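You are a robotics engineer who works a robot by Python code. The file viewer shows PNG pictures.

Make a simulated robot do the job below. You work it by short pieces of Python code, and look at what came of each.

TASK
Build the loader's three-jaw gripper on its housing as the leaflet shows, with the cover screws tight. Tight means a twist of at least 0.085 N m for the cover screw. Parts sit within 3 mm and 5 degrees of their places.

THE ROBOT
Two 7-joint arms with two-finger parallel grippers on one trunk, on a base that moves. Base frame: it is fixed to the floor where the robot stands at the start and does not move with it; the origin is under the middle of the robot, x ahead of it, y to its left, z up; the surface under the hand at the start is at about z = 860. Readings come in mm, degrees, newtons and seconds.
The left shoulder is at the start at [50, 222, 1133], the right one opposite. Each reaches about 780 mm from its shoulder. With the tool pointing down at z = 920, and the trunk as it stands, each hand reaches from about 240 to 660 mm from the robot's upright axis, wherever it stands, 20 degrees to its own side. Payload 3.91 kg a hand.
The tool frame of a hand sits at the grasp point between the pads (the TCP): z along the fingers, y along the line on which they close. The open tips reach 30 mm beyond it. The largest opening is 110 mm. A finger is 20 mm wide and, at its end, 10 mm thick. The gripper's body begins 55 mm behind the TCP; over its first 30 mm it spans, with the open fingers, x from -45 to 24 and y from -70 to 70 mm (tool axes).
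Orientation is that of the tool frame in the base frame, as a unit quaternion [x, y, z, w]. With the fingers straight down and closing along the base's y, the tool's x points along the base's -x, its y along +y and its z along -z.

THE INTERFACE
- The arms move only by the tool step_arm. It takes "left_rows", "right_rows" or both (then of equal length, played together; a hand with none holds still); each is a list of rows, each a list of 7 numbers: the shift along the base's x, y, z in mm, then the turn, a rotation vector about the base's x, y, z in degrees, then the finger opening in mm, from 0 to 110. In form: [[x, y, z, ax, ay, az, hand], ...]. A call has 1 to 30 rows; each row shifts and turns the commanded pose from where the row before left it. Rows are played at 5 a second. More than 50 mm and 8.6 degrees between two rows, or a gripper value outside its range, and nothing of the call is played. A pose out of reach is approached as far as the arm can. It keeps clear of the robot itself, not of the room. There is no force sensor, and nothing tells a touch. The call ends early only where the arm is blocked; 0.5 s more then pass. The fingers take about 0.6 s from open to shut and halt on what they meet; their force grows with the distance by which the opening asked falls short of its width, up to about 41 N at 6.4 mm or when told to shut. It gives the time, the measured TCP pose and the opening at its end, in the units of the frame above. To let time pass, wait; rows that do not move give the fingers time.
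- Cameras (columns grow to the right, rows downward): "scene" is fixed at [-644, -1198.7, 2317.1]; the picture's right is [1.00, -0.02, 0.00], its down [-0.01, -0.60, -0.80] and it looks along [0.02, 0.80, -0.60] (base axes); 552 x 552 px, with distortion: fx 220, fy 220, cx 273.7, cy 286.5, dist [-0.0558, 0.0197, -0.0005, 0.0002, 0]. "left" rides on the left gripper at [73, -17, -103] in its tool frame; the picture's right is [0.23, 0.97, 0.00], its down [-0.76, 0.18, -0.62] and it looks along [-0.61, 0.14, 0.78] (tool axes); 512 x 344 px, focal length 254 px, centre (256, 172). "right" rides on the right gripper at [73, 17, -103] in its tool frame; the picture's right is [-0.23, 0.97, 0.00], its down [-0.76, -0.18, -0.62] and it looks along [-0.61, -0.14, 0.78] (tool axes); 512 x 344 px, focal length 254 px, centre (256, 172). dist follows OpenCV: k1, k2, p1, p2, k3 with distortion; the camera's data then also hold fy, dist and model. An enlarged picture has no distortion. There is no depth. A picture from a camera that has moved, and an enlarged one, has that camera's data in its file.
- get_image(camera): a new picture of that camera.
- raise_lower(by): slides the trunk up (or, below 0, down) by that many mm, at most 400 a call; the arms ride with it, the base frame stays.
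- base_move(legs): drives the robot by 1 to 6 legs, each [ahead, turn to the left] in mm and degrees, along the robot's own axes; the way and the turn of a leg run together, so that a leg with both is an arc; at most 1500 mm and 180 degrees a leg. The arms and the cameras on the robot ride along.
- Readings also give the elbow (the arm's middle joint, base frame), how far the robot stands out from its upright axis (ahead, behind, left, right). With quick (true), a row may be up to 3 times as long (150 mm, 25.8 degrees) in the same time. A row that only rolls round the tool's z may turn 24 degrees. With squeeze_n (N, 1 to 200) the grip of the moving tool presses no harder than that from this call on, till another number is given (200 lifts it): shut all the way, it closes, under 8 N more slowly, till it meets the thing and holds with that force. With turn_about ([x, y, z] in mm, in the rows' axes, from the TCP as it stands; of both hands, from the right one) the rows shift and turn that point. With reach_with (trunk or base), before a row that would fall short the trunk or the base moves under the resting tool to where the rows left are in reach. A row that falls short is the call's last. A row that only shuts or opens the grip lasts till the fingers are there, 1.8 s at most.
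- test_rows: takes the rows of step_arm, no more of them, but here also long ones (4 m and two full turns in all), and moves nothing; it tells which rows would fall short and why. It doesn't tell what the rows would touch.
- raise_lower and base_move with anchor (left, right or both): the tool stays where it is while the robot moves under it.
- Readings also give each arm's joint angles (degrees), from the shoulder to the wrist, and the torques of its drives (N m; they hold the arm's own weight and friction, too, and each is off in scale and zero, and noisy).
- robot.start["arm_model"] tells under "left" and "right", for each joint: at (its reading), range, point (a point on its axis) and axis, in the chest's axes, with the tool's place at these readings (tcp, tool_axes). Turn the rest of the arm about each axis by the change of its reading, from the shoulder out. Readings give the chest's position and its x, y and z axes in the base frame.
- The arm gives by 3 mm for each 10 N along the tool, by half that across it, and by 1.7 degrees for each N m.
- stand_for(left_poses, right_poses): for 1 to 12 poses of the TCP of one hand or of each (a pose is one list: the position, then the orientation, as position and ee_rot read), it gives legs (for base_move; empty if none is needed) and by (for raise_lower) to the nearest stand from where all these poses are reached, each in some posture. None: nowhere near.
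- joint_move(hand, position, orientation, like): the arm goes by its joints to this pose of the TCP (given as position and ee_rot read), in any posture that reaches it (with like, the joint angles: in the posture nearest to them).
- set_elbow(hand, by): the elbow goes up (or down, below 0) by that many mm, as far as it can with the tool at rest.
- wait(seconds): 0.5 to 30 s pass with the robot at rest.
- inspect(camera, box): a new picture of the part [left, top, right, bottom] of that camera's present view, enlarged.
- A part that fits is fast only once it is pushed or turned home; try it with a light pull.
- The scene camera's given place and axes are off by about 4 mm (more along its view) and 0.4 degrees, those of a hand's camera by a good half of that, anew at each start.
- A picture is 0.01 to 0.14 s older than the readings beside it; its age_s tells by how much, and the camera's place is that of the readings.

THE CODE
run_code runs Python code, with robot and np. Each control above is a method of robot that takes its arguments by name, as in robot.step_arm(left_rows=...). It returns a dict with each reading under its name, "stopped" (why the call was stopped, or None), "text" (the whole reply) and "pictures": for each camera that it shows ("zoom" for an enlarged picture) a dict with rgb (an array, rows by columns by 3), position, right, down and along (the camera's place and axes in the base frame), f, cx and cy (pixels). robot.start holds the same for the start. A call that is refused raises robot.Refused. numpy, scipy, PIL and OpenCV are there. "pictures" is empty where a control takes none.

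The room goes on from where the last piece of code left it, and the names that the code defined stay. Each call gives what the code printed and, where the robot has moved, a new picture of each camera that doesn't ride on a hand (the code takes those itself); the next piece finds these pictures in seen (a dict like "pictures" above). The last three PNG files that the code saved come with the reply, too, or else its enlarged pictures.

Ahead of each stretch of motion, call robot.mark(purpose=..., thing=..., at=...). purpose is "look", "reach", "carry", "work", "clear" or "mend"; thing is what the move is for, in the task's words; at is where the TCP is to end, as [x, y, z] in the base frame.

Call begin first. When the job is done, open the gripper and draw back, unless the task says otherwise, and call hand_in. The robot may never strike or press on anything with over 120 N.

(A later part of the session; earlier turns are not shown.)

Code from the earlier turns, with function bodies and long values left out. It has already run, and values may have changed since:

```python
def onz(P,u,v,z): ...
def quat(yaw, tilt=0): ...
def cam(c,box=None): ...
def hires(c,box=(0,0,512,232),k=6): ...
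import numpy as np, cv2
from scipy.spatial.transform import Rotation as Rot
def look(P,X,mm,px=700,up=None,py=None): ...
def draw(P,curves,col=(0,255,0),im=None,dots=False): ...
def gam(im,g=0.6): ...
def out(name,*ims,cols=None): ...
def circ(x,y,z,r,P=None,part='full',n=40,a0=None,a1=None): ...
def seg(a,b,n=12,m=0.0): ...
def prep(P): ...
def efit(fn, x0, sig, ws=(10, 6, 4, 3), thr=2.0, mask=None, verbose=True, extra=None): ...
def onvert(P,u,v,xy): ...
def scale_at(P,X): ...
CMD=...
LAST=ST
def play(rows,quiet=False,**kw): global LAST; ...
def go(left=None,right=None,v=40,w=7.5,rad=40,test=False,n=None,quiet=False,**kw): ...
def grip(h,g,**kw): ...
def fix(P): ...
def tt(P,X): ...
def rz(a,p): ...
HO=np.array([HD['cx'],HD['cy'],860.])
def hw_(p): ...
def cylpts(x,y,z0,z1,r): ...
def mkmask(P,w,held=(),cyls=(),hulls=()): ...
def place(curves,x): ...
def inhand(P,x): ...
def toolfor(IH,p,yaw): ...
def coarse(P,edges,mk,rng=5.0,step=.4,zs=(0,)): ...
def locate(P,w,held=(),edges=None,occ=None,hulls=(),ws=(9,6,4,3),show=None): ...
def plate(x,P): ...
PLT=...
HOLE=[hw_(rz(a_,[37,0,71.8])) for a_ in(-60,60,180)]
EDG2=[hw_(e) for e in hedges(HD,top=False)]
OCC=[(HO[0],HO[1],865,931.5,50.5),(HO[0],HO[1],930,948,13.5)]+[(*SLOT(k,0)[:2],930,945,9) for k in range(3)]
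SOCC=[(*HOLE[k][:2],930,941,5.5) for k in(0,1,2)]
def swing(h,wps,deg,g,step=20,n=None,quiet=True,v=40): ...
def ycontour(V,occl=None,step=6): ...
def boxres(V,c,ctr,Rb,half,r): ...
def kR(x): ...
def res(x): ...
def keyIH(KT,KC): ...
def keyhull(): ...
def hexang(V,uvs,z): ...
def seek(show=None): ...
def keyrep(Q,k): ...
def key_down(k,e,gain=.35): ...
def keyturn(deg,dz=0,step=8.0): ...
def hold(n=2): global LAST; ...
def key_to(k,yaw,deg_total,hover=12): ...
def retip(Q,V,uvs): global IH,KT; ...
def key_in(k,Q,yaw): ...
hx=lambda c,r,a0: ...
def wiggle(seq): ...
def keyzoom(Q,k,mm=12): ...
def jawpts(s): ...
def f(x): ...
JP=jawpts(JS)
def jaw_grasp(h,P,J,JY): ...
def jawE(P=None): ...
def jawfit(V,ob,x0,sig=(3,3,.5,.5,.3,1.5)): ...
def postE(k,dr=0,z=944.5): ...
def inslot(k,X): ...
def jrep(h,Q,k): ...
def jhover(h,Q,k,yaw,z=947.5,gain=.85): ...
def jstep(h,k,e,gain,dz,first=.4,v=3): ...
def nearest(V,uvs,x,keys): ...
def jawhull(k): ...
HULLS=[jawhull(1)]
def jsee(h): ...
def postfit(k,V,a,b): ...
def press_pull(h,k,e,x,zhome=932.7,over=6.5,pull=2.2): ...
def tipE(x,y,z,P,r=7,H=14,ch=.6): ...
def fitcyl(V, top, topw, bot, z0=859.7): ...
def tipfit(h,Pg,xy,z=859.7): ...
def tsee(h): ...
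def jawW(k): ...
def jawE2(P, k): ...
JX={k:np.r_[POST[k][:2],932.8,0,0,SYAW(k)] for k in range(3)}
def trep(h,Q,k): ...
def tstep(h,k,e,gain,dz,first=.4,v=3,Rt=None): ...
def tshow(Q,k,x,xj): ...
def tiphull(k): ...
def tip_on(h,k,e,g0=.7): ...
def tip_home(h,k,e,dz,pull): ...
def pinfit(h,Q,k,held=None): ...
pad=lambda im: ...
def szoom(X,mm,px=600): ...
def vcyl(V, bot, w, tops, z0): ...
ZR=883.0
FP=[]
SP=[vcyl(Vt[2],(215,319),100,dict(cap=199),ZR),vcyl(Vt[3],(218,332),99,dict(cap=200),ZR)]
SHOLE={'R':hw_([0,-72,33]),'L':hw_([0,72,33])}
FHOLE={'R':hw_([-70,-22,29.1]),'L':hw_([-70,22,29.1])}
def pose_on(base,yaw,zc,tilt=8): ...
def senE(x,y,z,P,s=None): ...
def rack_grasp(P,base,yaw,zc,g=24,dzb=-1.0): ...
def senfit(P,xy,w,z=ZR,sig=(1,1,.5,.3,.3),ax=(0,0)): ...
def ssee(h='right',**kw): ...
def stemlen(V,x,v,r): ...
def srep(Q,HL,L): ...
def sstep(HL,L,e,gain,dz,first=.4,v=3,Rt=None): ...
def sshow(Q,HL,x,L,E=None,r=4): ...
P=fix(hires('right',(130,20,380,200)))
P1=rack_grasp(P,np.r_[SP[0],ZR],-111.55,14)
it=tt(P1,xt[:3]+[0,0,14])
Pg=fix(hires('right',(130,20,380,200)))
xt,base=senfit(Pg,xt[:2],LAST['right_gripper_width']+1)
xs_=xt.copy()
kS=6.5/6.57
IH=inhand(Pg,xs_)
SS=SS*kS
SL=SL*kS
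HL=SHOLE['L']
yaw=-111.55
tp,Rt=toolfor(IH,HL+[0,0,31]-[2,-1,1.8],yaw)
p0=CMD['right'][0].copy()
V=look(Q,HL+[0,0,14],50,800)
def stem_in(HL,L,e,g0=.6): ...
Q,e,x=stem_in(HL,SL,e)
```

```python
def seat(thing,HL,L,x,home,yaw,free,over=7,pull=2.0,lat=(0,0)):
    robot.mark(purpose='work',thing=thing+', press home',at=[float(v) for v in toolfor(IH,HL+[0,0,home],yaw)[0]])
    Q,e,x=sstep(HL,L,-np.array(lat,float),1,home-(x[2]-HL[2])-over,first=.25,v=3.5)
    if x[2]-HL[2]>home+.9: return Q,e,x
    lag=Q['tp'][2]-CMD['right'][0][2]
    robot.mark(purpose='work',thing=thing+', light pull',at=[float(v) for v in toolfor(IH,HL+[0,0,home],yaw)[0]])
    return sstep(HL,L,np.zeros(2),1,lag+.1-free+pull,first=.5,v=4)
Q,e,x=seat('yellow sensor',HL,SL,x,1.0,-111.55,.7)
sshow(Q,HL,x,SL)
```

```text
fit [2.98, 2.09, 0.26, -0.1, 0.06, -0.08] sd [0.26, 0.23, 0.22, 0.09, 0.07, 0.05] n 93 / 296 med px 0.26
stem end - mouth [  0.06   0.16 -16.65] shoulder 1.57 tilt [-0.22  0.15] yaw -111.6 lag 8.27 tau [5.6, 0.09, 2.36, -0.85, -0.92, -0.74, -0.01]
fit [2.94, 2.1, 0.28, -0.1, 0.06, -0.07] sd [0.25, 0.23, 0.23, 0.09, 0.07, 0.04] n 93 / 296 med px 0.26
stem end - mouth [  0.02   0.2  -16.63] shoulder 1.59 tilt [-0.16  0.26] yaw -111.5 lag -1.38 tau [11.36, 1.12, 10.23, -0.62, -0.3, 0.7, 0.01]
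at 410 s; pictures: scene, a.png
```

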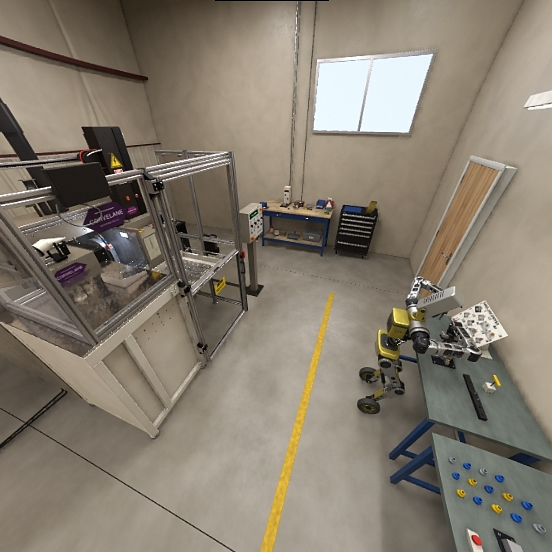

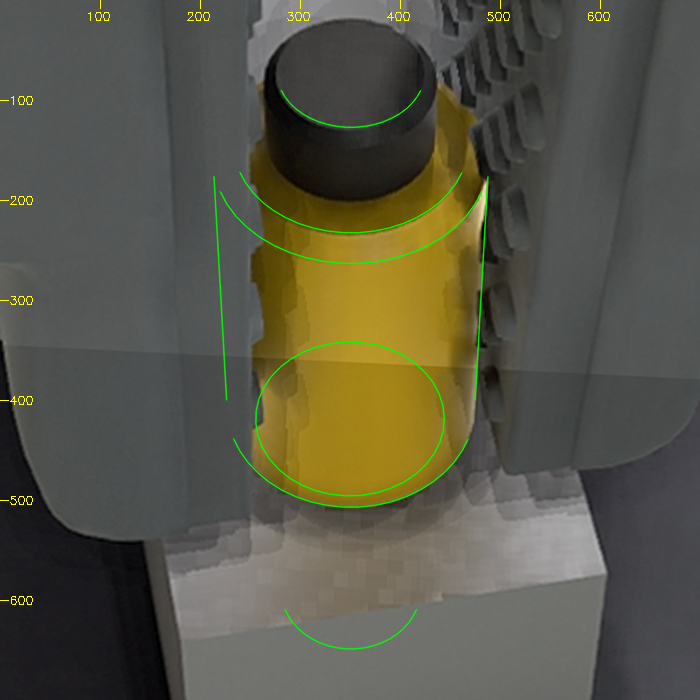

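```python
robot.mark(purpose='clear',thing='yellow sensor',at=[760,-135,975])
play({'right':[[0,0,-2.0,0,0,0,8],[0,0,0,0,0,0,25]]},quiet=True)
HULLS.append(cylpts(HL[0],HL[1],893,921,7.5))
p0=CMD['right'][0].copy()
tgt,Rt=pose_on(np.r_[FP[0],ZR],-21.55,11.5)
robot.mark(purpose='reach',thing='fitting',at=[float(v) for v in tgt])
hov=tgt+[-1,2,34]
go(right=[(p0+[0,1,12],None,25),(p0+[6,6,50],None,25),(np.r_[820,-165,1005],quat(-100,8),28),(np.r_[806,-310,1005],quat(-66,8),28),(hov+[8,24,20],quat(-25,8),30),(hov,Rt,30)],v=40,w=16,rad=20,quick=True)
P=fix(hires('right',(130,20,380,200)))
def fitE(x,y,z,P,a0=38.45,s=None):
    rh,hh,H,rc,ri=s if s is not None else FS
    c=[np.array([x+rh*np.cos(np.radians(a0+60*i)),y+rh*np.sin(np.radians(a0+60*i)),z]) for i in range(7)]; E=[]
    for i in range(6):
        m=(c[i]+c[i+1])/2; n=m-[x,y,z]
        if n[:2]@(P['position']-m)[:2]/np.linalg.norm(n)/np.linalg.norm((P['position']-m)[:2])>.3: E+=[seg(c[i],c[i+1],m=.12),seg(c[i]+[0,0,hh],c[i+1]+[0,0,hh],m=.12)]
    return E+[circ(x,y,z+H,ri),circ(x,y,z+H-2.2,rc,P,'near')]
FS=np.array([8.08,9.0,19.8,6.6,3.1])
V=look(P,np.r_[FP[0],893],36,800)
out('a.png',gam(V['rgb'],.7),draw(V,fitE(*FP[0],ZR,V),im=gam(V['rgb'],.7)),cols=2)
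```

```text
right pos [730.5, -524.5, 952.7] err [3.2, -1.0, 1.4] rot err [-0.0, -0.05, -0.05] grip 29.6 
   q [90.8, 62.9, -90.1, 103.8, -94.7, 84.4, -138.4] tau [8.42, -0.52, 7.87, 0.19, -0.15, 0.05, 0.07] elbow [428.7, -593.1, 1136.3]
t 413.6 chest [409.6, -75.3, 1134.8] stopped None
at 414 s; pictures: scene, a.png
```

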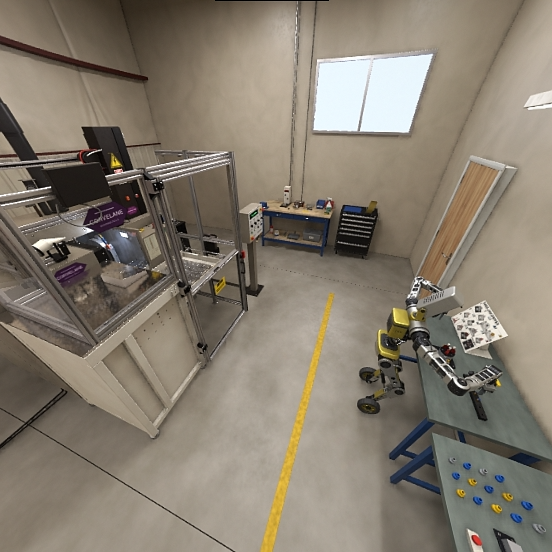

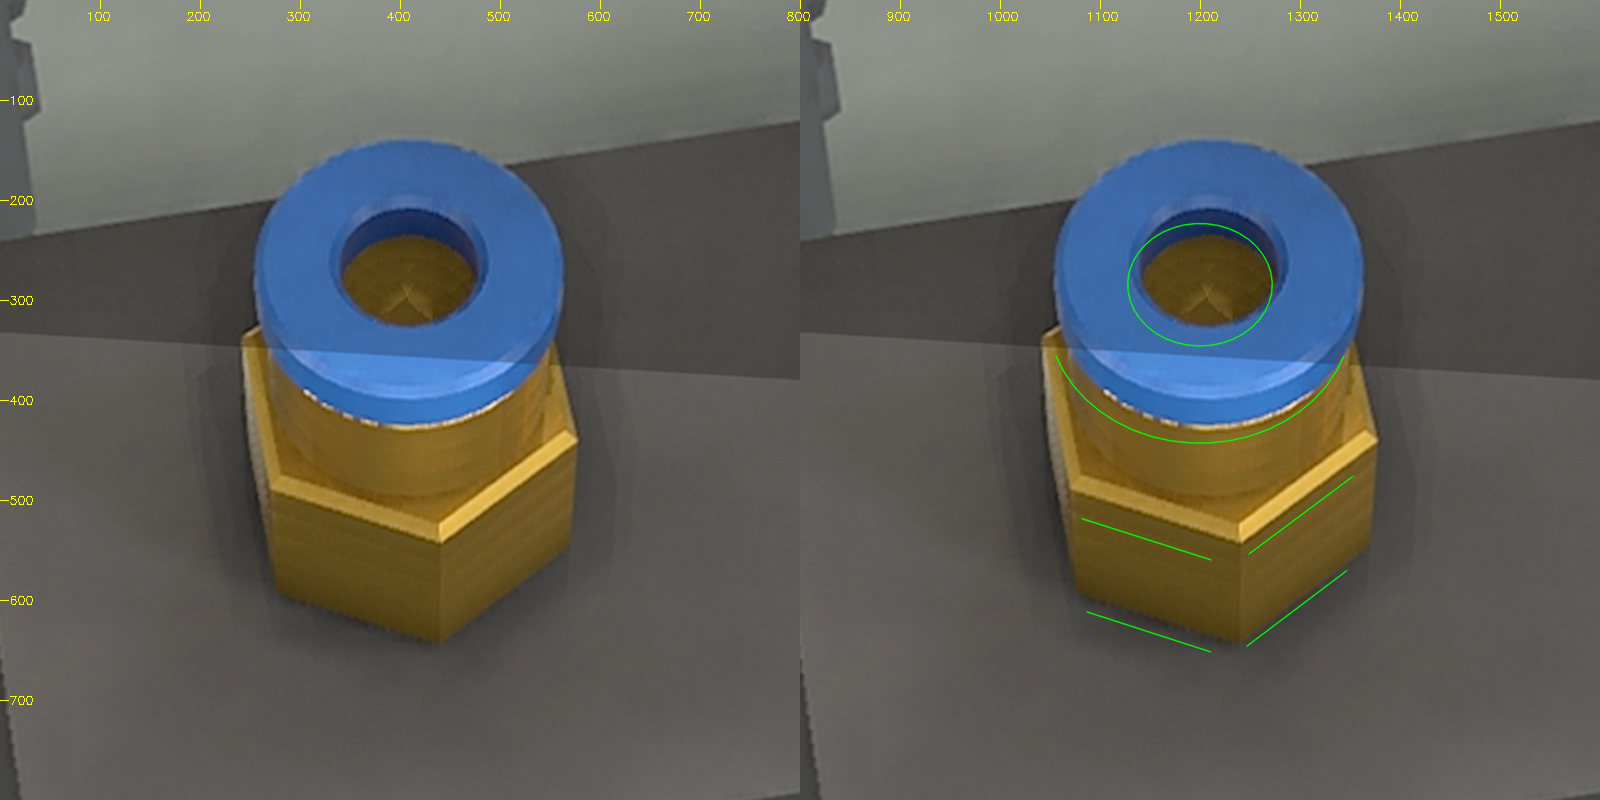

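```python
ZF=ZR+.5; prep(P); mk=mkmask(P,30)
A,B,C=[onz(V,*p,ZF) for p in [(278,594),(440,644),(570,544)]]; c=A+C-B
hh=onvert(V,441,543,B)[2]-ZF; Hh=onvert(V,409,267,c)[2]-ZF; print(c,hh,Hh,hexang(V,[(278,594),(440,644),(570,544)],ZF))
xs=efit(lambda x:[(P,fitE(x[0],x[1],ZF,P,x[2],x[3:]))],np.r_[c[:2],38.45,8.08,hh,Hh,6.6,2.95],[1,1,1,.2,.5,.5,.2,.2],ws=(8,5,3),mask=mk)
FS=xs[3:].copy(); FP[0]=xs[:2].copy(); A0=xs[2]
im0=draw(V,fitE(*FP[0],ZF,V,A0),im=gam(V['rgb'],.7))
def fitfit(P,xy,w,a0=38.45):
    mk=mkmask(P,w); prep(P); E=fitE(xy[0],xy[1],ZF,P,a0); base=[rz(-(a0-60),c-[xy[0],xy[1],ZF]) for c in E]
    d=coarse(P,E,lambda Q,UV,X:np.ones(len(X),bool),rng=3,step=.2)
    x=efit(lambda x:[(P,place(base,x))],np.r_[xy[0]-d[0],xy[1]-d[1],ZF,0,0,a0-60],(1,1,.5,.3,.3,1.),ws=(6,4,3),mask=mk)
    return x,base
P1=rack_grasp(P,np.r_[FP[0],ZR],A0-60,12,g=25)
xt,base=fitfit(P1,FP[0],25,A0); it=tt(P1,xt[:3]+[0,0,11.5]); print('in tool',it.round(2))
if abs(it[1])>.9:
    go(right=[(CMD['right'][0]+P1['tR'][:,1]*it[1]*.6,None,20)],quiet=True)
grip('right',0)
Pg=fix(hires('right',(130,20,380,200)))
xt,base=fitfit(Pg,xt[:2],LAST['right_gripper_width']+1,A0); IH=inhand(Pg,xt); print(IH[0].round(2),Rot.from_matrix(IH[1]).as_euler('xyz',degrees=True).round(2))
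V=look(Pg,np.r_[FP[0],893],36,800)
out('a.png',im0,draw(V,place(base,xt),im=gam(V['rgb'],.7)),cols=2)
```

```text
[ 731.38646969 -527.23920015  883.5       ] 9.784045969087629 20.0897881674357 39.101682884917814
fit [731.51, -527.24, 38.5, 8.07, 9.79, 20.0, 6.64, 2.95] sd [0.14, 0.08, 0.61, 0.15, 0.11, 0.25, 0.05, 0.03] n 108 / 108 med px 0.07
fit [732.07, -527.43, 883.42, -0.0, 0.08, -21.53] sd [0.16, 0.12, 0.28, 0.2, 0.18, 0.59] n 108 / 108 med px 0.07
in tool [-0.23  0.29 21.78]
right pos [728.9, -526.9, 916.0] err [2.2, -3.6, 1.0] rot err [0.06, 0.0, -0.1] grip 14.4 
   q [88.7, 62.9, -94.1, 103.8, -97.2, 79.0, -137.8] tau [7.98, 0.0, 8.19, 0.04, -0.12, -0.07, 0.0] elbow [427.6, -592.6, 1129.2]
t 415.3 chest [410.2, -76.3, 1134.6] stopped None
fit [731.9, -527.85, 883.61, 0.03, 0.01, -21.59] sd [0.17, 0.12, 0.29, 0.21, 0.19, 0.65] n 92 / 108 med px 0.14
[ 1.18 -0.1  32.92] [-179.91   -8.05 -179.99]
at 415 s; pictures: scene, a.png
```

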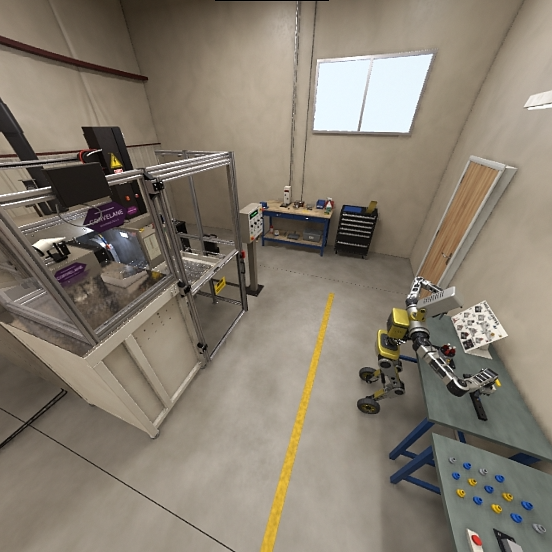

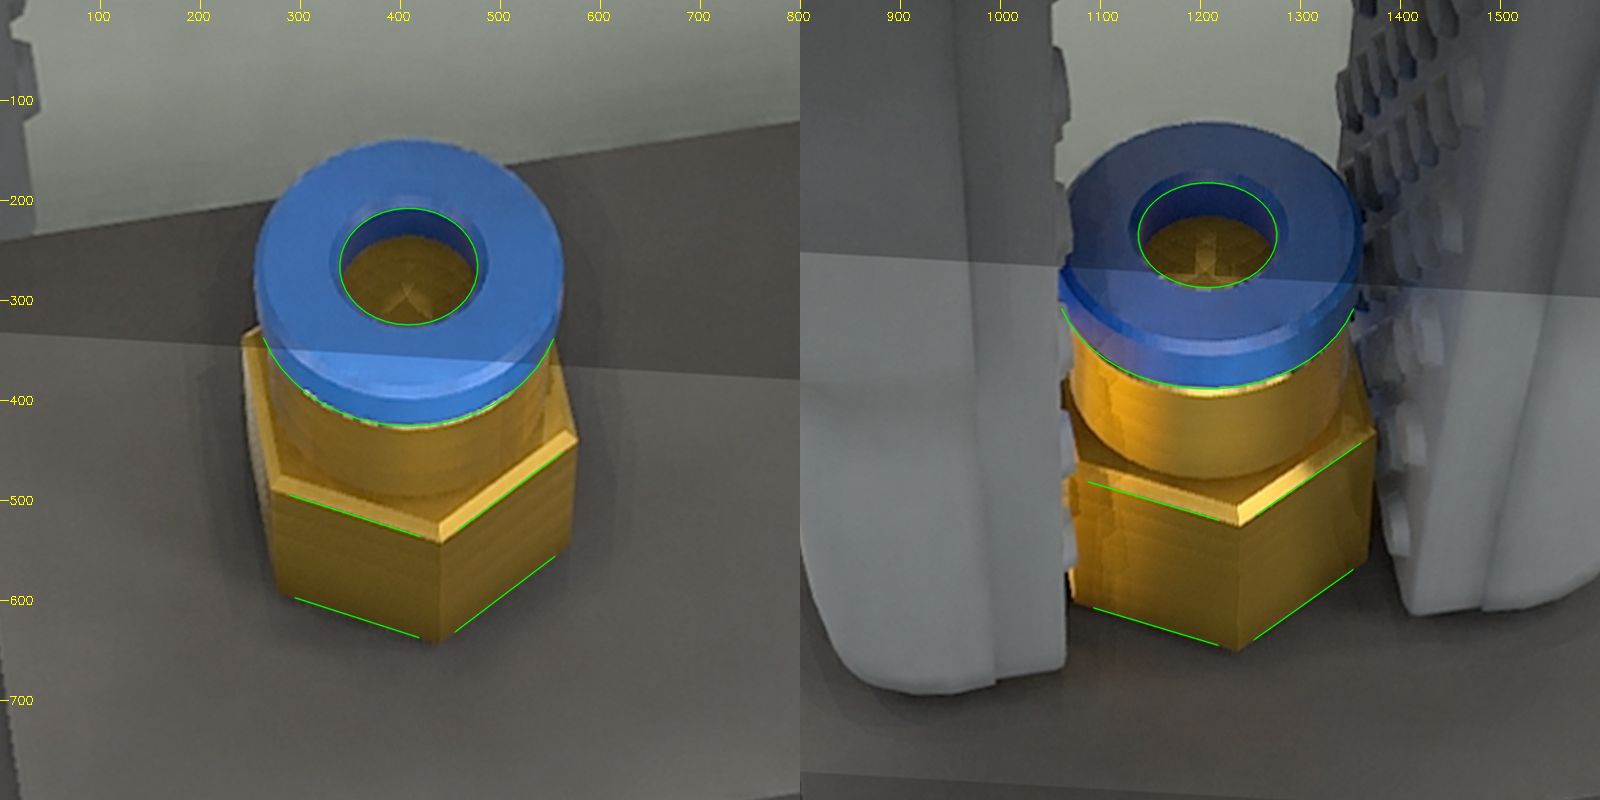

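```python
HL=FHOLE['L']; yaw=-21.55
tp,Rt=toolfor(IH,HL+[0,0,28]-[2,-1,1.2],yaw); p0=CMD['right'][0].copy()
robot.mark(purpose='carry',thing='fitting',at=[float(v) for v in toolfor(IH,HL+[0,0,.5],yaw)[0]])
go(right=[(p0+[0,0,22],None,0)],v=11,quiet=True); print(LAST['right_joint torques'],LAST['right_gripper_width'])
go(right=[(p0+[0,0,62],None,0),(hw_([-50,-150,125]),Rt,0),(hw_([-84,-55,125]),Rt,0),(tp+[-6,-8,22],Rt,0),(tp,Rt,0)],v=38,rad=24)
Q=ssee(show='b.png'); e,x=srep(Q,HL,14)
V=look(Q,HL+[0,0,14],50,800)
out('a.png',draw(V,fitE(*x[:3],V,x[5]+60)+[circ(*HL,5)],im=gam(V['rgb'],.8)))
```

```text
[8.23, 0.17, 8.33, 0.11, 0.04, 0.01, -0.09] 14.4
right pos [666.1, -164.5, 950.8] err [1.3, -1.1, 2.1] rot err [0.1, -0.04, -0.07] grip 14.4 
   q [96.0, 11.2, -93.6, 125.9, -93.9, 88.0, -64.6] tau [7.67, 0.53, 7.03, -0.26, -0.13, 0.02, -0.06] elbow [636.9, -444.8, 1164.8]
t 419.2 chest [410.1, -76.3, 1134.4] stopped None
fit [1.38, 0.82, -0.87, -0.05, -0.07, -0.07] sd [0.17, 0.16, 0.15, 0.04, 0.06, 0.03] n 156 / 302 med px 0.21
stem end - mouth [-0.91  0.21 14.59] shoulder 28.59 tilt [ 0.06 -0.19] yaw -21.7 lag 1.78 tau [7.67, 0.53, 7.03, -0.26, -0.13, 0.02, -0.06]
at 419 s; pictures: scene, a.png
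```

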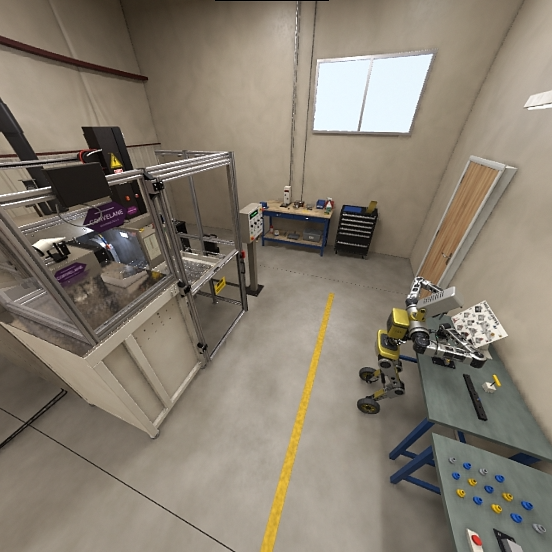

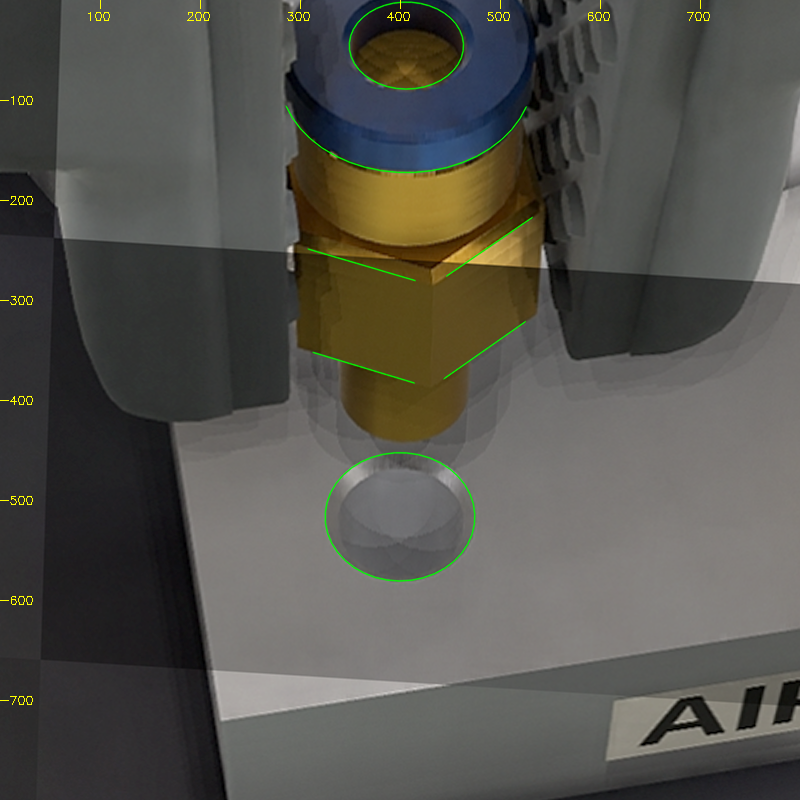

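```python
rs=125/2*scale_at(V,x[:3]-[0,0,10]); FL=stemlen(V,x,441,rs); print(rs,FL)
e,x=srep(Q,HL,FL)
Q,e,x=stem_in(HL,FL,e)
fE=lambda X,Y,Z,V:fitE(X,Y,Z,V,38.4)
sshow(Q,HL,x,FL,fE,3.85)
```

```text
3.8067605708765573 12.006670705458482
stem end - mouth [-0.91  0.21 16.58] shoulder 28.59 tilt [ 0.06 -0.19] yaw -21.7 lag 1.78 tau [7.67, 0.53, 7.03, -0.26, -0.13, 0.02, -0.06]
fit [0.73, 1.82, 0.96, -0.04, -0.14, 0.02] sd [0.15, 0.14, 0.13, 0.04, 0.05, 0.03] n 146 / 302 med px 0.22
stem end - mouth [ 0.34 -0.12  2.03] shoulder 14.03 tilt [ 0.02 -0.17] yaw -21.6 lag 1.8 tau [7.6, -0.25, 6.91, 0.17, -0.18, -0.01, 0.04]
fit [0.22, 1.65, -0.21, -0.08, -0.14, -0.05] sd [0.16, 0.16, 0.13, 0.04, 0.06, 0.04] n 126 / 302 med px 0.23
stem end - mouth [-0.14 -0.25 -7.92] shoulder 4.09 tilt [ 0.04 -0.21] yaw -21.6 lag 0.88 tau [7.43, -0.11, 7.02, -0.17, -0.12, 0.0, -0.02]
at 422 s; pictures: scene, a.png
```

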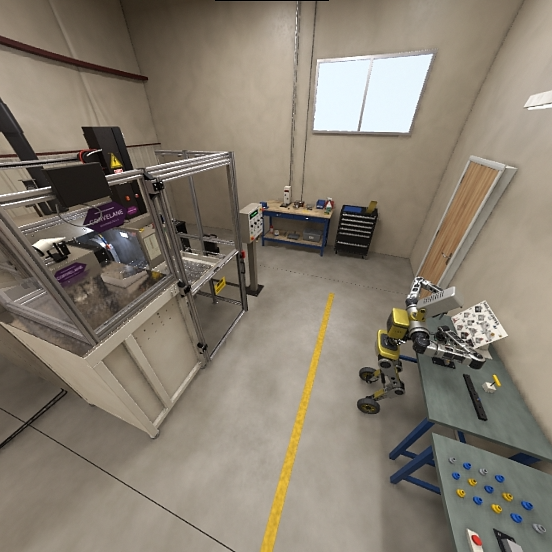

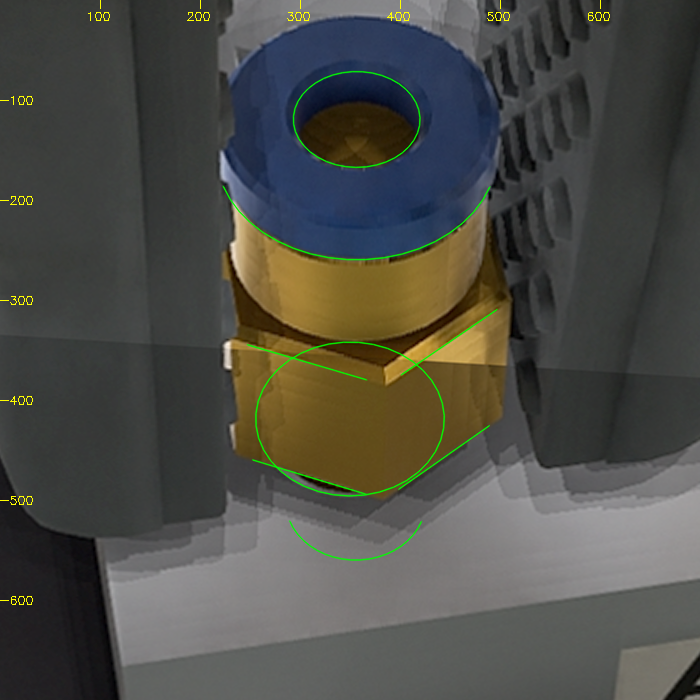

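```python
Q,e,x=seat('fitting',HL,FL,x,0.5,-21.55,.9)
sshow(Q,HL,x,FL,fE,3.85)
```

```text
fit [0.15, 1.36, -0.71, -0.04, -0.14, 0.01] sd [0.16, 0.15, 0.13, 0.04, 0.06, 0.05] n 121 / 302 med px 0.26
stem end - mouth [  0.26  -0.16 -11.45] shoulder 0.56 tilt [-0.05 -0.49] yaw -21.6 lag 7.92 tau [4.89, -0.26, 2.17, 0.29, -0.03, -0.7, -0.02]
fit [0.37, 1.72, 0.25, 0.0, -0.15, 0.04] sd [0.17, 0.16, 0.13, 0.04, 0.06, 0.05] n 121 / 302 med px 0.22
stem end - mouth [  0.2   -0.15 -11.45] shoulder 0.56 tilt [ 0.01 -0.2 ] yaw -21.6 lag -1.18 tau [9.14, 0.81, 9.97, 0.51, -0.07, 0.34, -0.09]
at 424 s; pictures: scene, a.png
```

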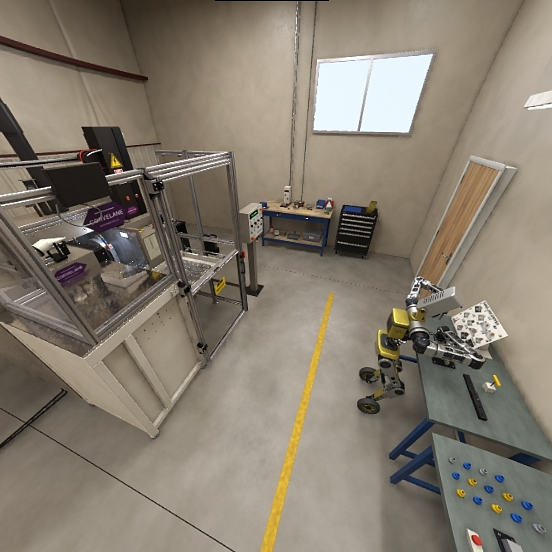

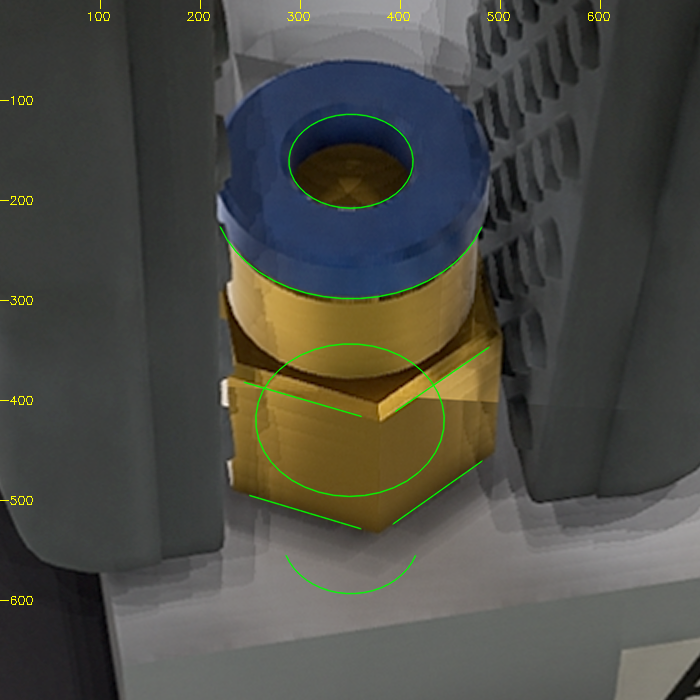

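```python
robot.mark(purpose='clear',thing='fitting',at=[662,-163,970])
play({'right':[[0,0,-2.0,0,0,0,9],[0,0,0,0,0,0,26]]},quiet=True)
HULLS.append(cylpts(HL[0],HL[1],889,911,8.6))
p0=CMD['right'][0].copy(); FP[1]=FP[1]+[.3,-.6]
tgt,Rt=pose_on(np.r_[FP[1],ZR],-21.55,12)
robot.mark(purpose='reach',thing='fitting',at=[float(v) for v in tgt])
hov=tgt+[-2.5,1.5,33]
go(right=[(p0+[-1,0,12],None,26),(p0+[-6,0,48],None,26),(hw_([-86,-60,120]),Rt,28),(hw_([-45,-170,120]),Rt,28),(hov+[-6,24,18],Rt,30),(hov,Rt,30)],v=40,rad=18)
P=fix(hires('right',(130,20,380,200)))
xt,base=fitfit(P,FP[1],30)
V=look(P,np.r_[FP[1],893],36,700)
out('a.png',draw(V,place(base,xt),im=gam(V['rgb'],.7)))
```

```text
right pos [709.9, -567.5, 950.7] err [0.5, -1.0, -0.1] rot err [-0.12, 0.08, 0.27] grip 29.9 
   q [93.7, 68.4, -93.4, 101.6, -93.2, 83.1, -146.3] tau [7.83, -0.39, 8.07, 0.48, -0.12, -0.07, 0.07] elbow [400.7, -599.5, 1138.7]
t 428.7 chest [409.6, -75.4, 1132.5] stopped None
fit [715.06, -568.22, 883.51, 0.05, -0.03, -21.62] sd [0.17, 0.12, 0.36, 0.2, 0.19, 0.62] n 108 / 108 med px 0.08
at 429 s; pictures: scene, a.png
```

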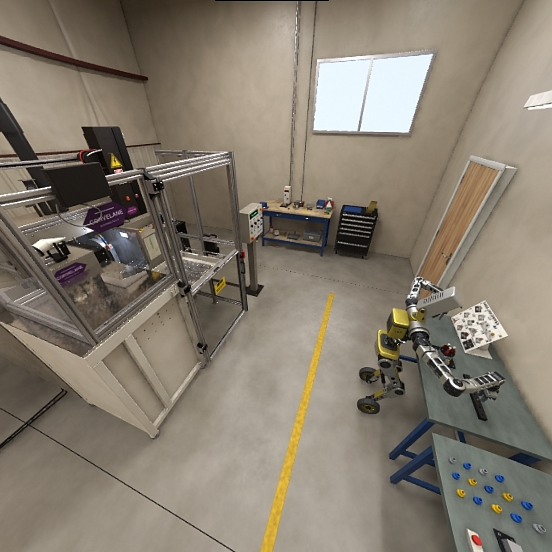

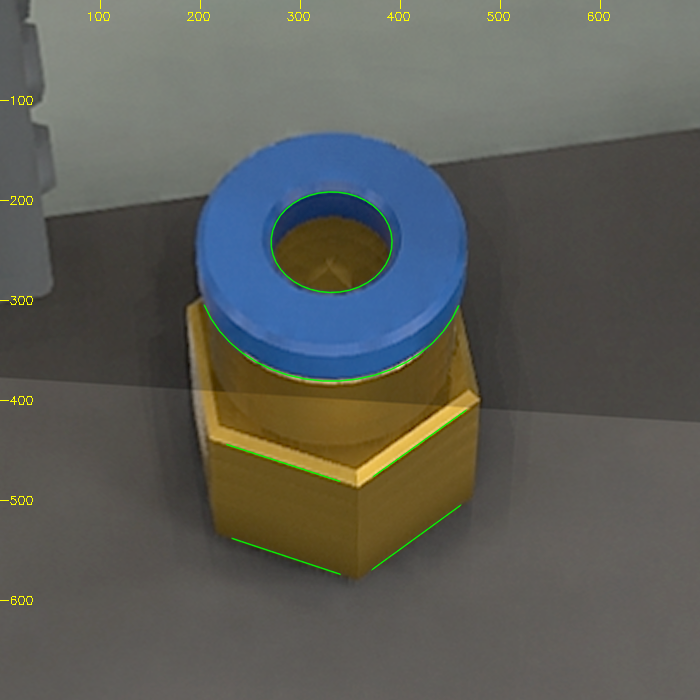

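```python
FP[1]=xt[:2].copy()
P1=rack_grasp(P,np.r_[FP[1],ZR],-21.55,12,g=25,dzb=-.5)
xt,base=fitfit(P1,FP[1],25); it=tt(P1,xt[:3]+[0,0,11.5]); print('in tool',it.round(2))
if abs(it[1])>1.0:
    go(right=[(CMD['right'][0]+P1['tR'][:,1]*it[1]*.6,None,20)],quiet=True)
grip('right',0)
Pg=fix(hires('right',(130,20,380,200)))
xt,base=fitfit(Pg,xt[:2],LAST['right_gripper_width']+1); IH=inhand(Pg,xt); print(IH[0].round(2),Rot.from_matrix(IH[1]).as_euler('xyz',degrees=True).round(2))
V=look(Pg,np.r_[FP[1],893],36,800); im0=draw(V,place(base,xt),im=gam(V['rgb'],.7))
assert 13<LAST['right_gripper_width']<16 and abs(IH[0][1])<1 and 31.5<IH[0][2]<36
HL=FHOLE['R']; yaw=-21.55
tp,Rt=toolfor(IH,HL+[0,0,26]-[1.2,-.8,1.5],yaw); p0=CMD['right'][0].copy()
robot.mark(purpose='carry',thing='fitting',at=[float(v) for v in toolfor(IH,HL+[0,0,.5],yaw)[0]])
go(right=[(p0+[0,0,18],None,0)],v=11,quiet=True)
go(right=[(p0+[0,0,60],None,0),(hw_([-50,-165,122]),Rt,0),(hw_([-82,-70,118]),Rt,0),(tp+[-4,-6,16],Rt,0),(tp,Rt,0)],v=38,rad=22)
Q=ssee(); e,x=srep(Q,HL,FL)
V=look(Q,HL+[0,0,14],50,800)
out('a.png',im0,draw(V,fitE(*x[:3],V,x[5]+60)+[circ(*HL,5),circ(x[0],x[1],x[2]-FL,3.85,V,'near')],im=gam(V['rgb'],.8)),cols=2)
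```

```text
fit [715.6, -568.47, 882.61, -0.01, -0.17, -21.6] sd [0.18, 0.13, 0.31, 0.2, 0.19, 0.59] n 108 / 108 med px 0.22
in tool [-0.81  0.62 21.67]
right pos [712.3, -568.6, 915.8] err [-0.1, -2.4, -1.1] rot err [0.01, 0.21, 0.01] grip 14.4 
   q [89.6, 67.7, -94.8, 100.8, -95.5, 78.4, -145.5] tau [7.97, -0.19, 8.31, -0.21, -0.09, -0.08, -0.06] elbow [401.8, -597.9, 1127.6]
t 430.5 chest [409.7, -75.4, 1132.4] stopped None
fit [715.33, -568.9, 882.96, -0.02, -0.17, -21.6] sd [0.18, 0.13, 0.31, 0.21, 0.19, 0.66] n 91 / 108 med px 0.13
[ 0.77 -0.04 32.52] [179.96  -7.77 179.71]
right pos [648.4, -205.8, 947.0] err [-0.8, -1.2, 1.1] rot err [0.01, -0.04, 0.01] grip 14.4 
   q [95.9, 20.5, -94.2, 133.3, -94.7, 87.7, -66.2] tau [7.61, 0.21, 6.67, -0.05, -0.2, 0.03, 0.01] elbow [609.3, -485.1, 1159.3]
t 434.6 chest [409.6, -75.3, 1132.5] stopped None
fit [0.18, 0.61, -0.18, -0.11, -0.02, -0.03] sd [0.17, 0.22, 0.14, 0.06, 0.06, 0.04] n 108 / 302 med px 0.28
stem end - mouth [-1.74  0.69 13.67] shoulder 25.67 tilt [-0.16 -0.23] yaw -21.6 lag 1.16 tau [7.61, 0.21, 6.67, -0.05, -0.2, 0.03, 0.01]
at 435 s; pictures: scene, a.png
```

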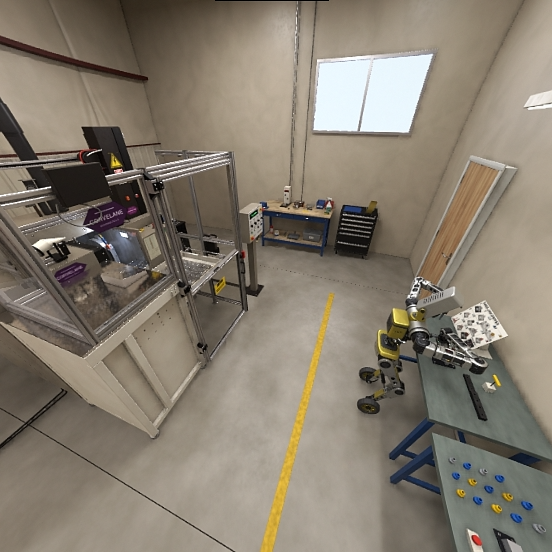

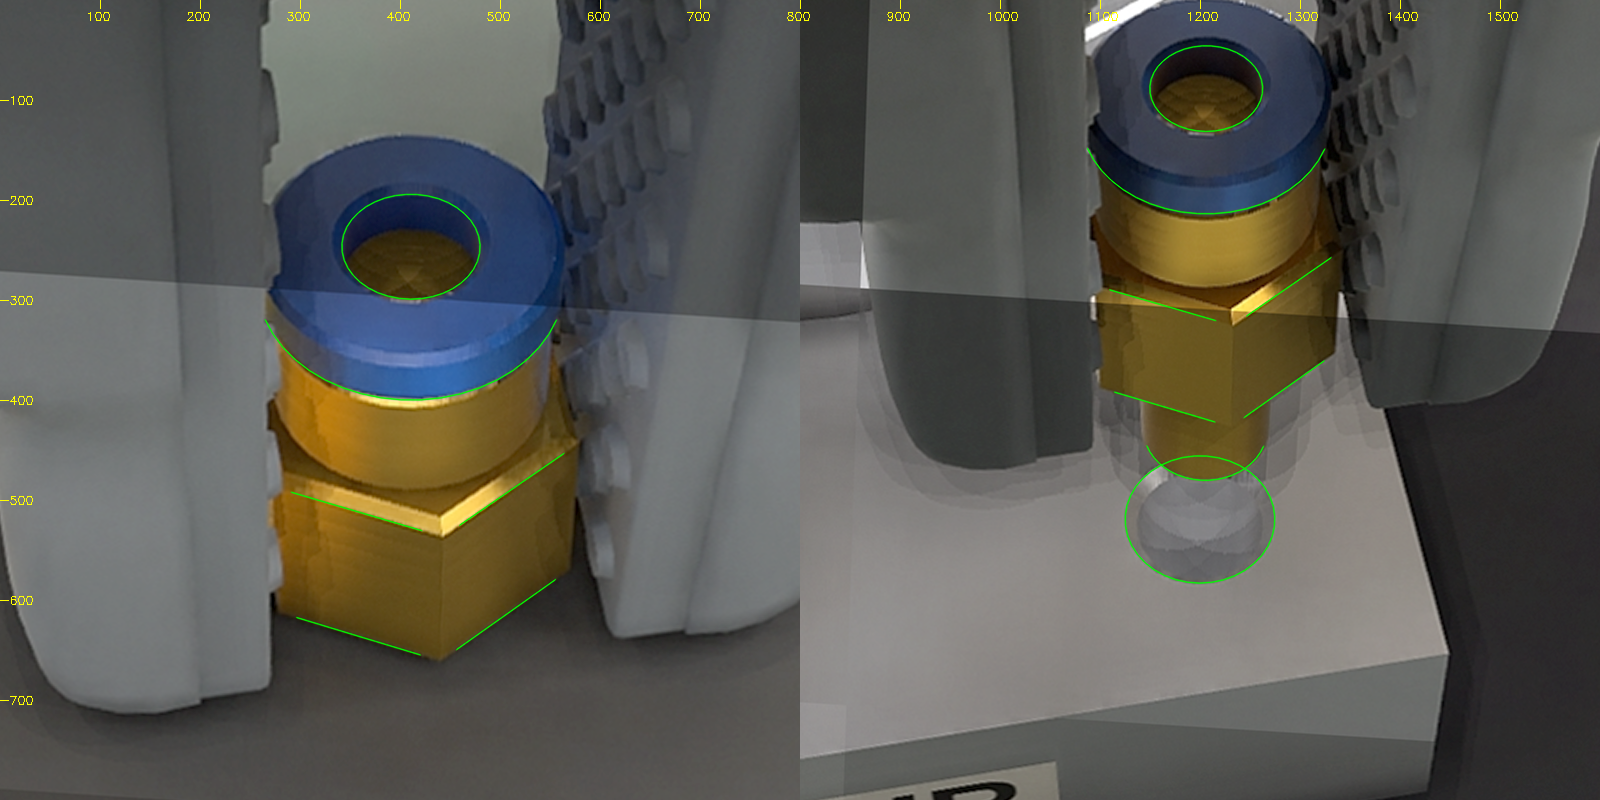

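```python
Q,e,x=stem_in(HL,FL,e)
sshow(Q,HL,x,FL,fE,3.85)
```

```text
fit [0.29, 0.27, 0.45, -0.17, -0.07, -0.05] sd [0.16, 0.22, 0.15, 0.06, 0.06, 0.04] n 97 / 302 med px 0.36
stem end - mouth [-0.34 -0.06  1.67] shoulder 13.67 tilt [-0.12 -0.22] yaw -21.6 lag 0.82 tau [7.32, 0.32, 6.61, -0.02, -0.15, 0.0, 0.03]
fit [0.2, 0.99, -1.4, -0.07, -0.05, -0.07] sd [0.15, 0.23, 0.14, 0.06, 0.06, 0.05] n 92 / 302 med px 0.34
stem end - mouth [ 0.33  0.13 -6.52] shoulder 5.49 tilt [-0.14 -0.11] yaw -21.6 lag 1.31 tau [7.31, 0.06, 6.8, -1.02, -0.81, 0.11, 0.06]
at 437 s; pictures: scene, a.png
```

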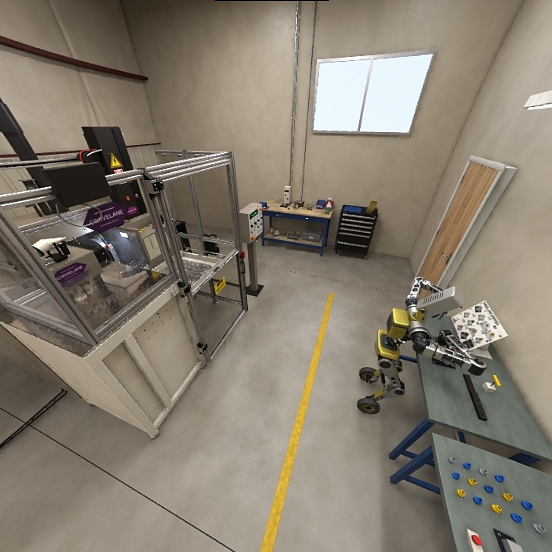

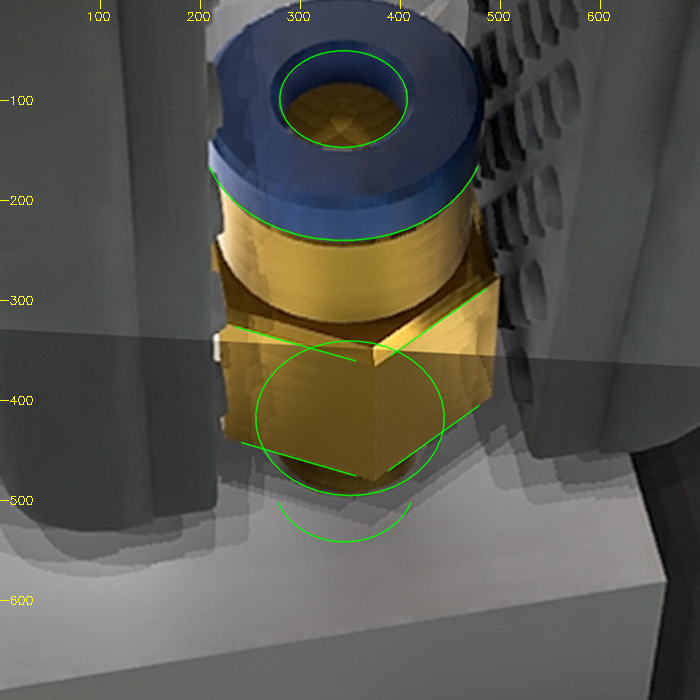

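```python
Q,e,x=seat('fitting',HL,FL,x,0.5,-21.55,.9,lat=(-.2,-.5))
sshow(Q,HL,x,FL,fE,3.85)
```

```text
fit [0.05, 0.54, 1.1, -0.15, -0.0, -0.1] sd [0.15, 0.25, 0.14, 0.06, 0.06, 0.05] n 86 / 302 med px 0.27
stem end - mouth [  0.08   0.   -11.61] shoulder 0.4 tilt [-0.09 -0.67] yaw -21.6 lag 8.18 tau [4.52, -0.33, 0.27, -0.61, -0.11, -0.18, 0.07]
fit [0.75, 1.54, 0.32, -0.15, -0.03, -0.06] sd [0.16, 0.26, 0.14, 0.07, 0.06, 0.05] n 83 / 302 med px 0.27
stem end - mouth [ -0.01   0.03 -11.76] shoulder 0.25 tilt [-0.02 -0.3 ] yaw -21.6 lag -1.32 tau [8.78, 0.74, 7.96, 0.03, 0.08, 0.77, -0.07]
at 439 s; pictures: scene, a.png
```

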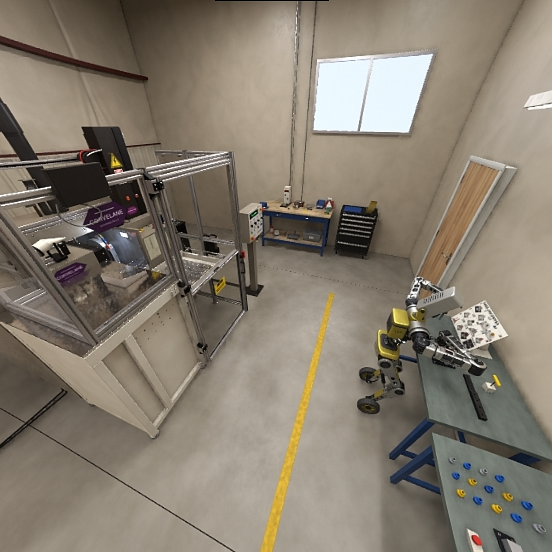

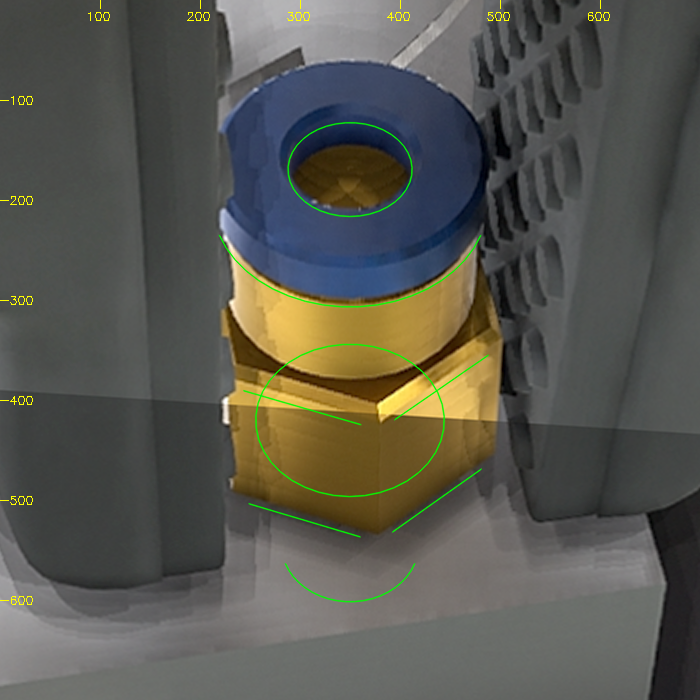

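```python
robot.mark(purpose='clear',thing='fitting',at=[600,-235,1085])
play({'right':[[0,0,-2.0,0,0,0,9],[0,0,0,0,0,0,26]]},quiet=True)
HULLS.append(cylpts(HL[0],HL[1],889,911,8.6))
p0=CMD['right'][0].copy()
go(right=[(p0+[-1,0,12],None,26),(p0+[-6,0,50],None,28),(np.r_[600,-235,1085],quat(-5,6),105)],v=32,rad=18)
PF=fix(hires('right',(90,0,420,232)))
V=look(PF,HO+[-10,0,62],230,1100)
out('a.png',gam(V['rgb'],.8))
```

```text
right pos [600.7, -235.5, 1085.4] err [0.7, -0.5, 0.4] rot err [-0.2, -0.07, -0.06] grip 105.5 
   q [109.3, 30.8, -70.4, 136.0, -63.2, 97.9, -86.4] tau [6.58, -0.39, 4.81, -2.65, -0.11, 0.06, 0.05] elbow [557.5, -520.8, 1228.7]
t 441.6 chest [409.8, -77.4, 1133.3] stopped None
at 442 s; pictures: scene, a.png
```

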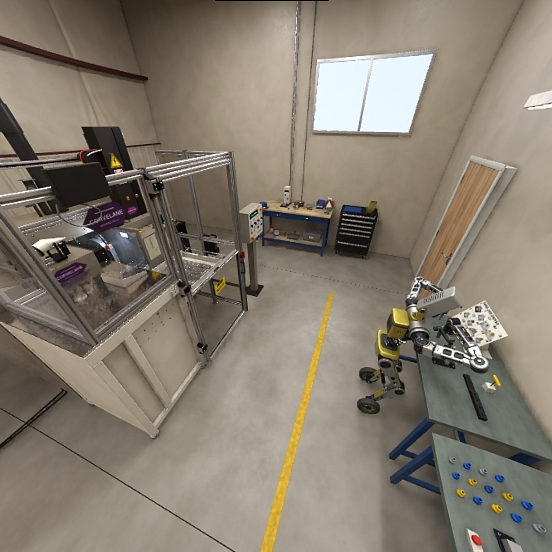

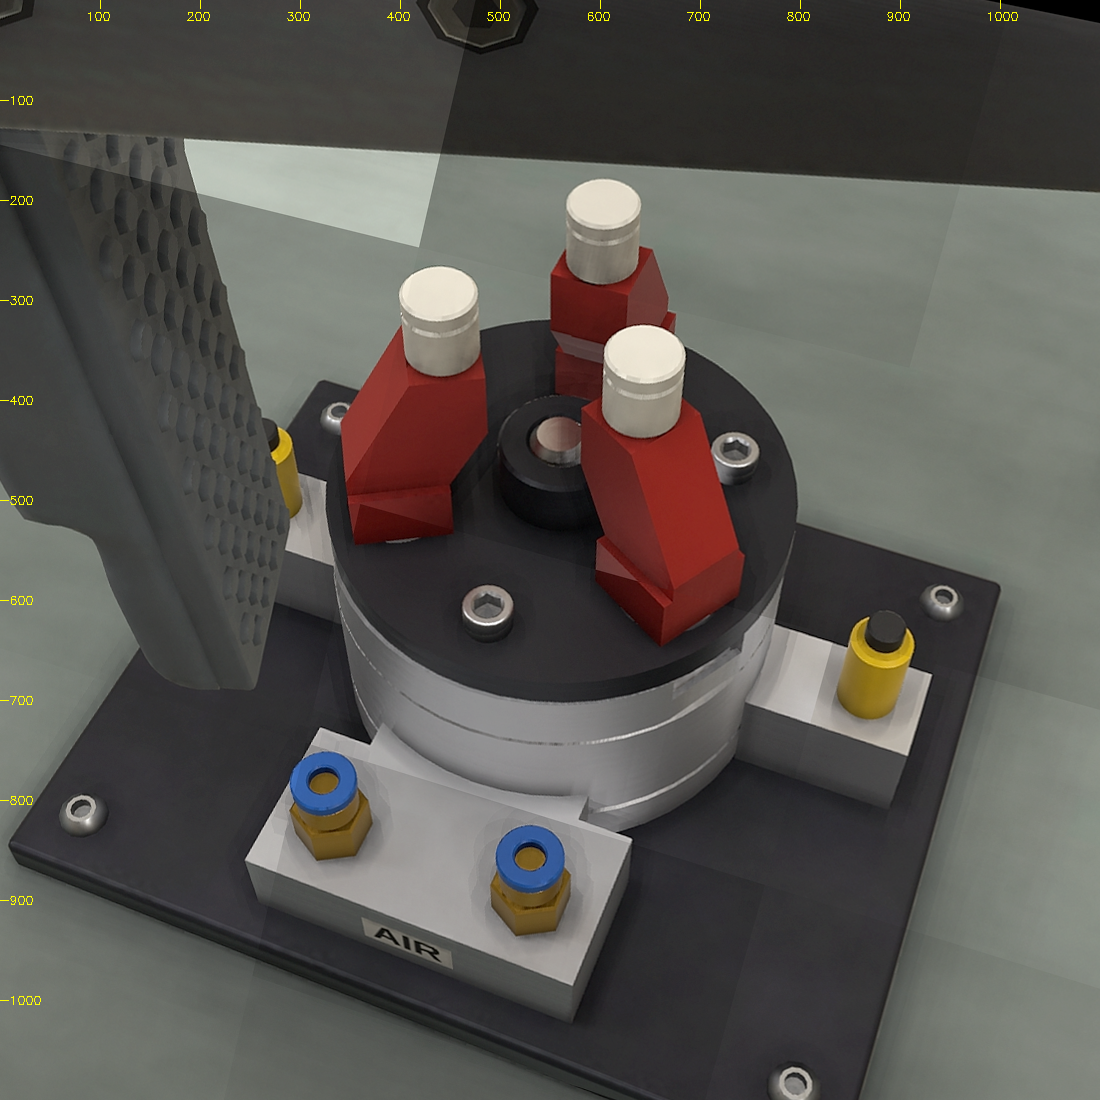

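```python
QF=locate(PF,LAST['right_gripper_width'],[],edges=EDG2+plate(PLT,PF),occ=OCC+SOCC,hulls=HULLS)
V=look(QF,HO+[-10,0,62],230,1000)
E=[]
for k in range(3):
    E+=place(jawE2(QF,k),JX[k]); pk=place([JP['pin0'][None]],JX[k])[0][0]; E+=tipE(*pk,QF,7,14.5)
for H_ in SHOLE.values(): E+=senE(H_[0],H_[1],H_[2]+1.3,QF)
for H_ in FHOLE.values(): E+=fitE(H_[0],H_[1],H_[2]+.5,QF)
for k in range(3): E+=[circ(HOLE[k][0],HOLE[k][1],937.85,3.2)]
im=draw(V,E,im=gam(V['rgb'],.8))
Z=cam('scene',[425,325,515,430]); Vs=look(Z,[745,-400,900],640,1000)
out('a.png',im); out('c.png',gam(Vs['rgb'],.8))
print(LAST['left_position'],LAST['left_gripper_width'],LAST['right_position'],LAST['right_gripper_width'])
```

```text
fit [0.86, 2.23, 0.17, -0.08, -0.01, -0.03] sd [0.36, 0.39, 0.32, 0.06, 0.07, 0.04] n 155 / 302 med px 0.17
[766.2, 69.3, 1047.8] 50.1 [600.7, -235.5, 1085.4] 105.5
at 442 s; pictures: a.png, c.png
```

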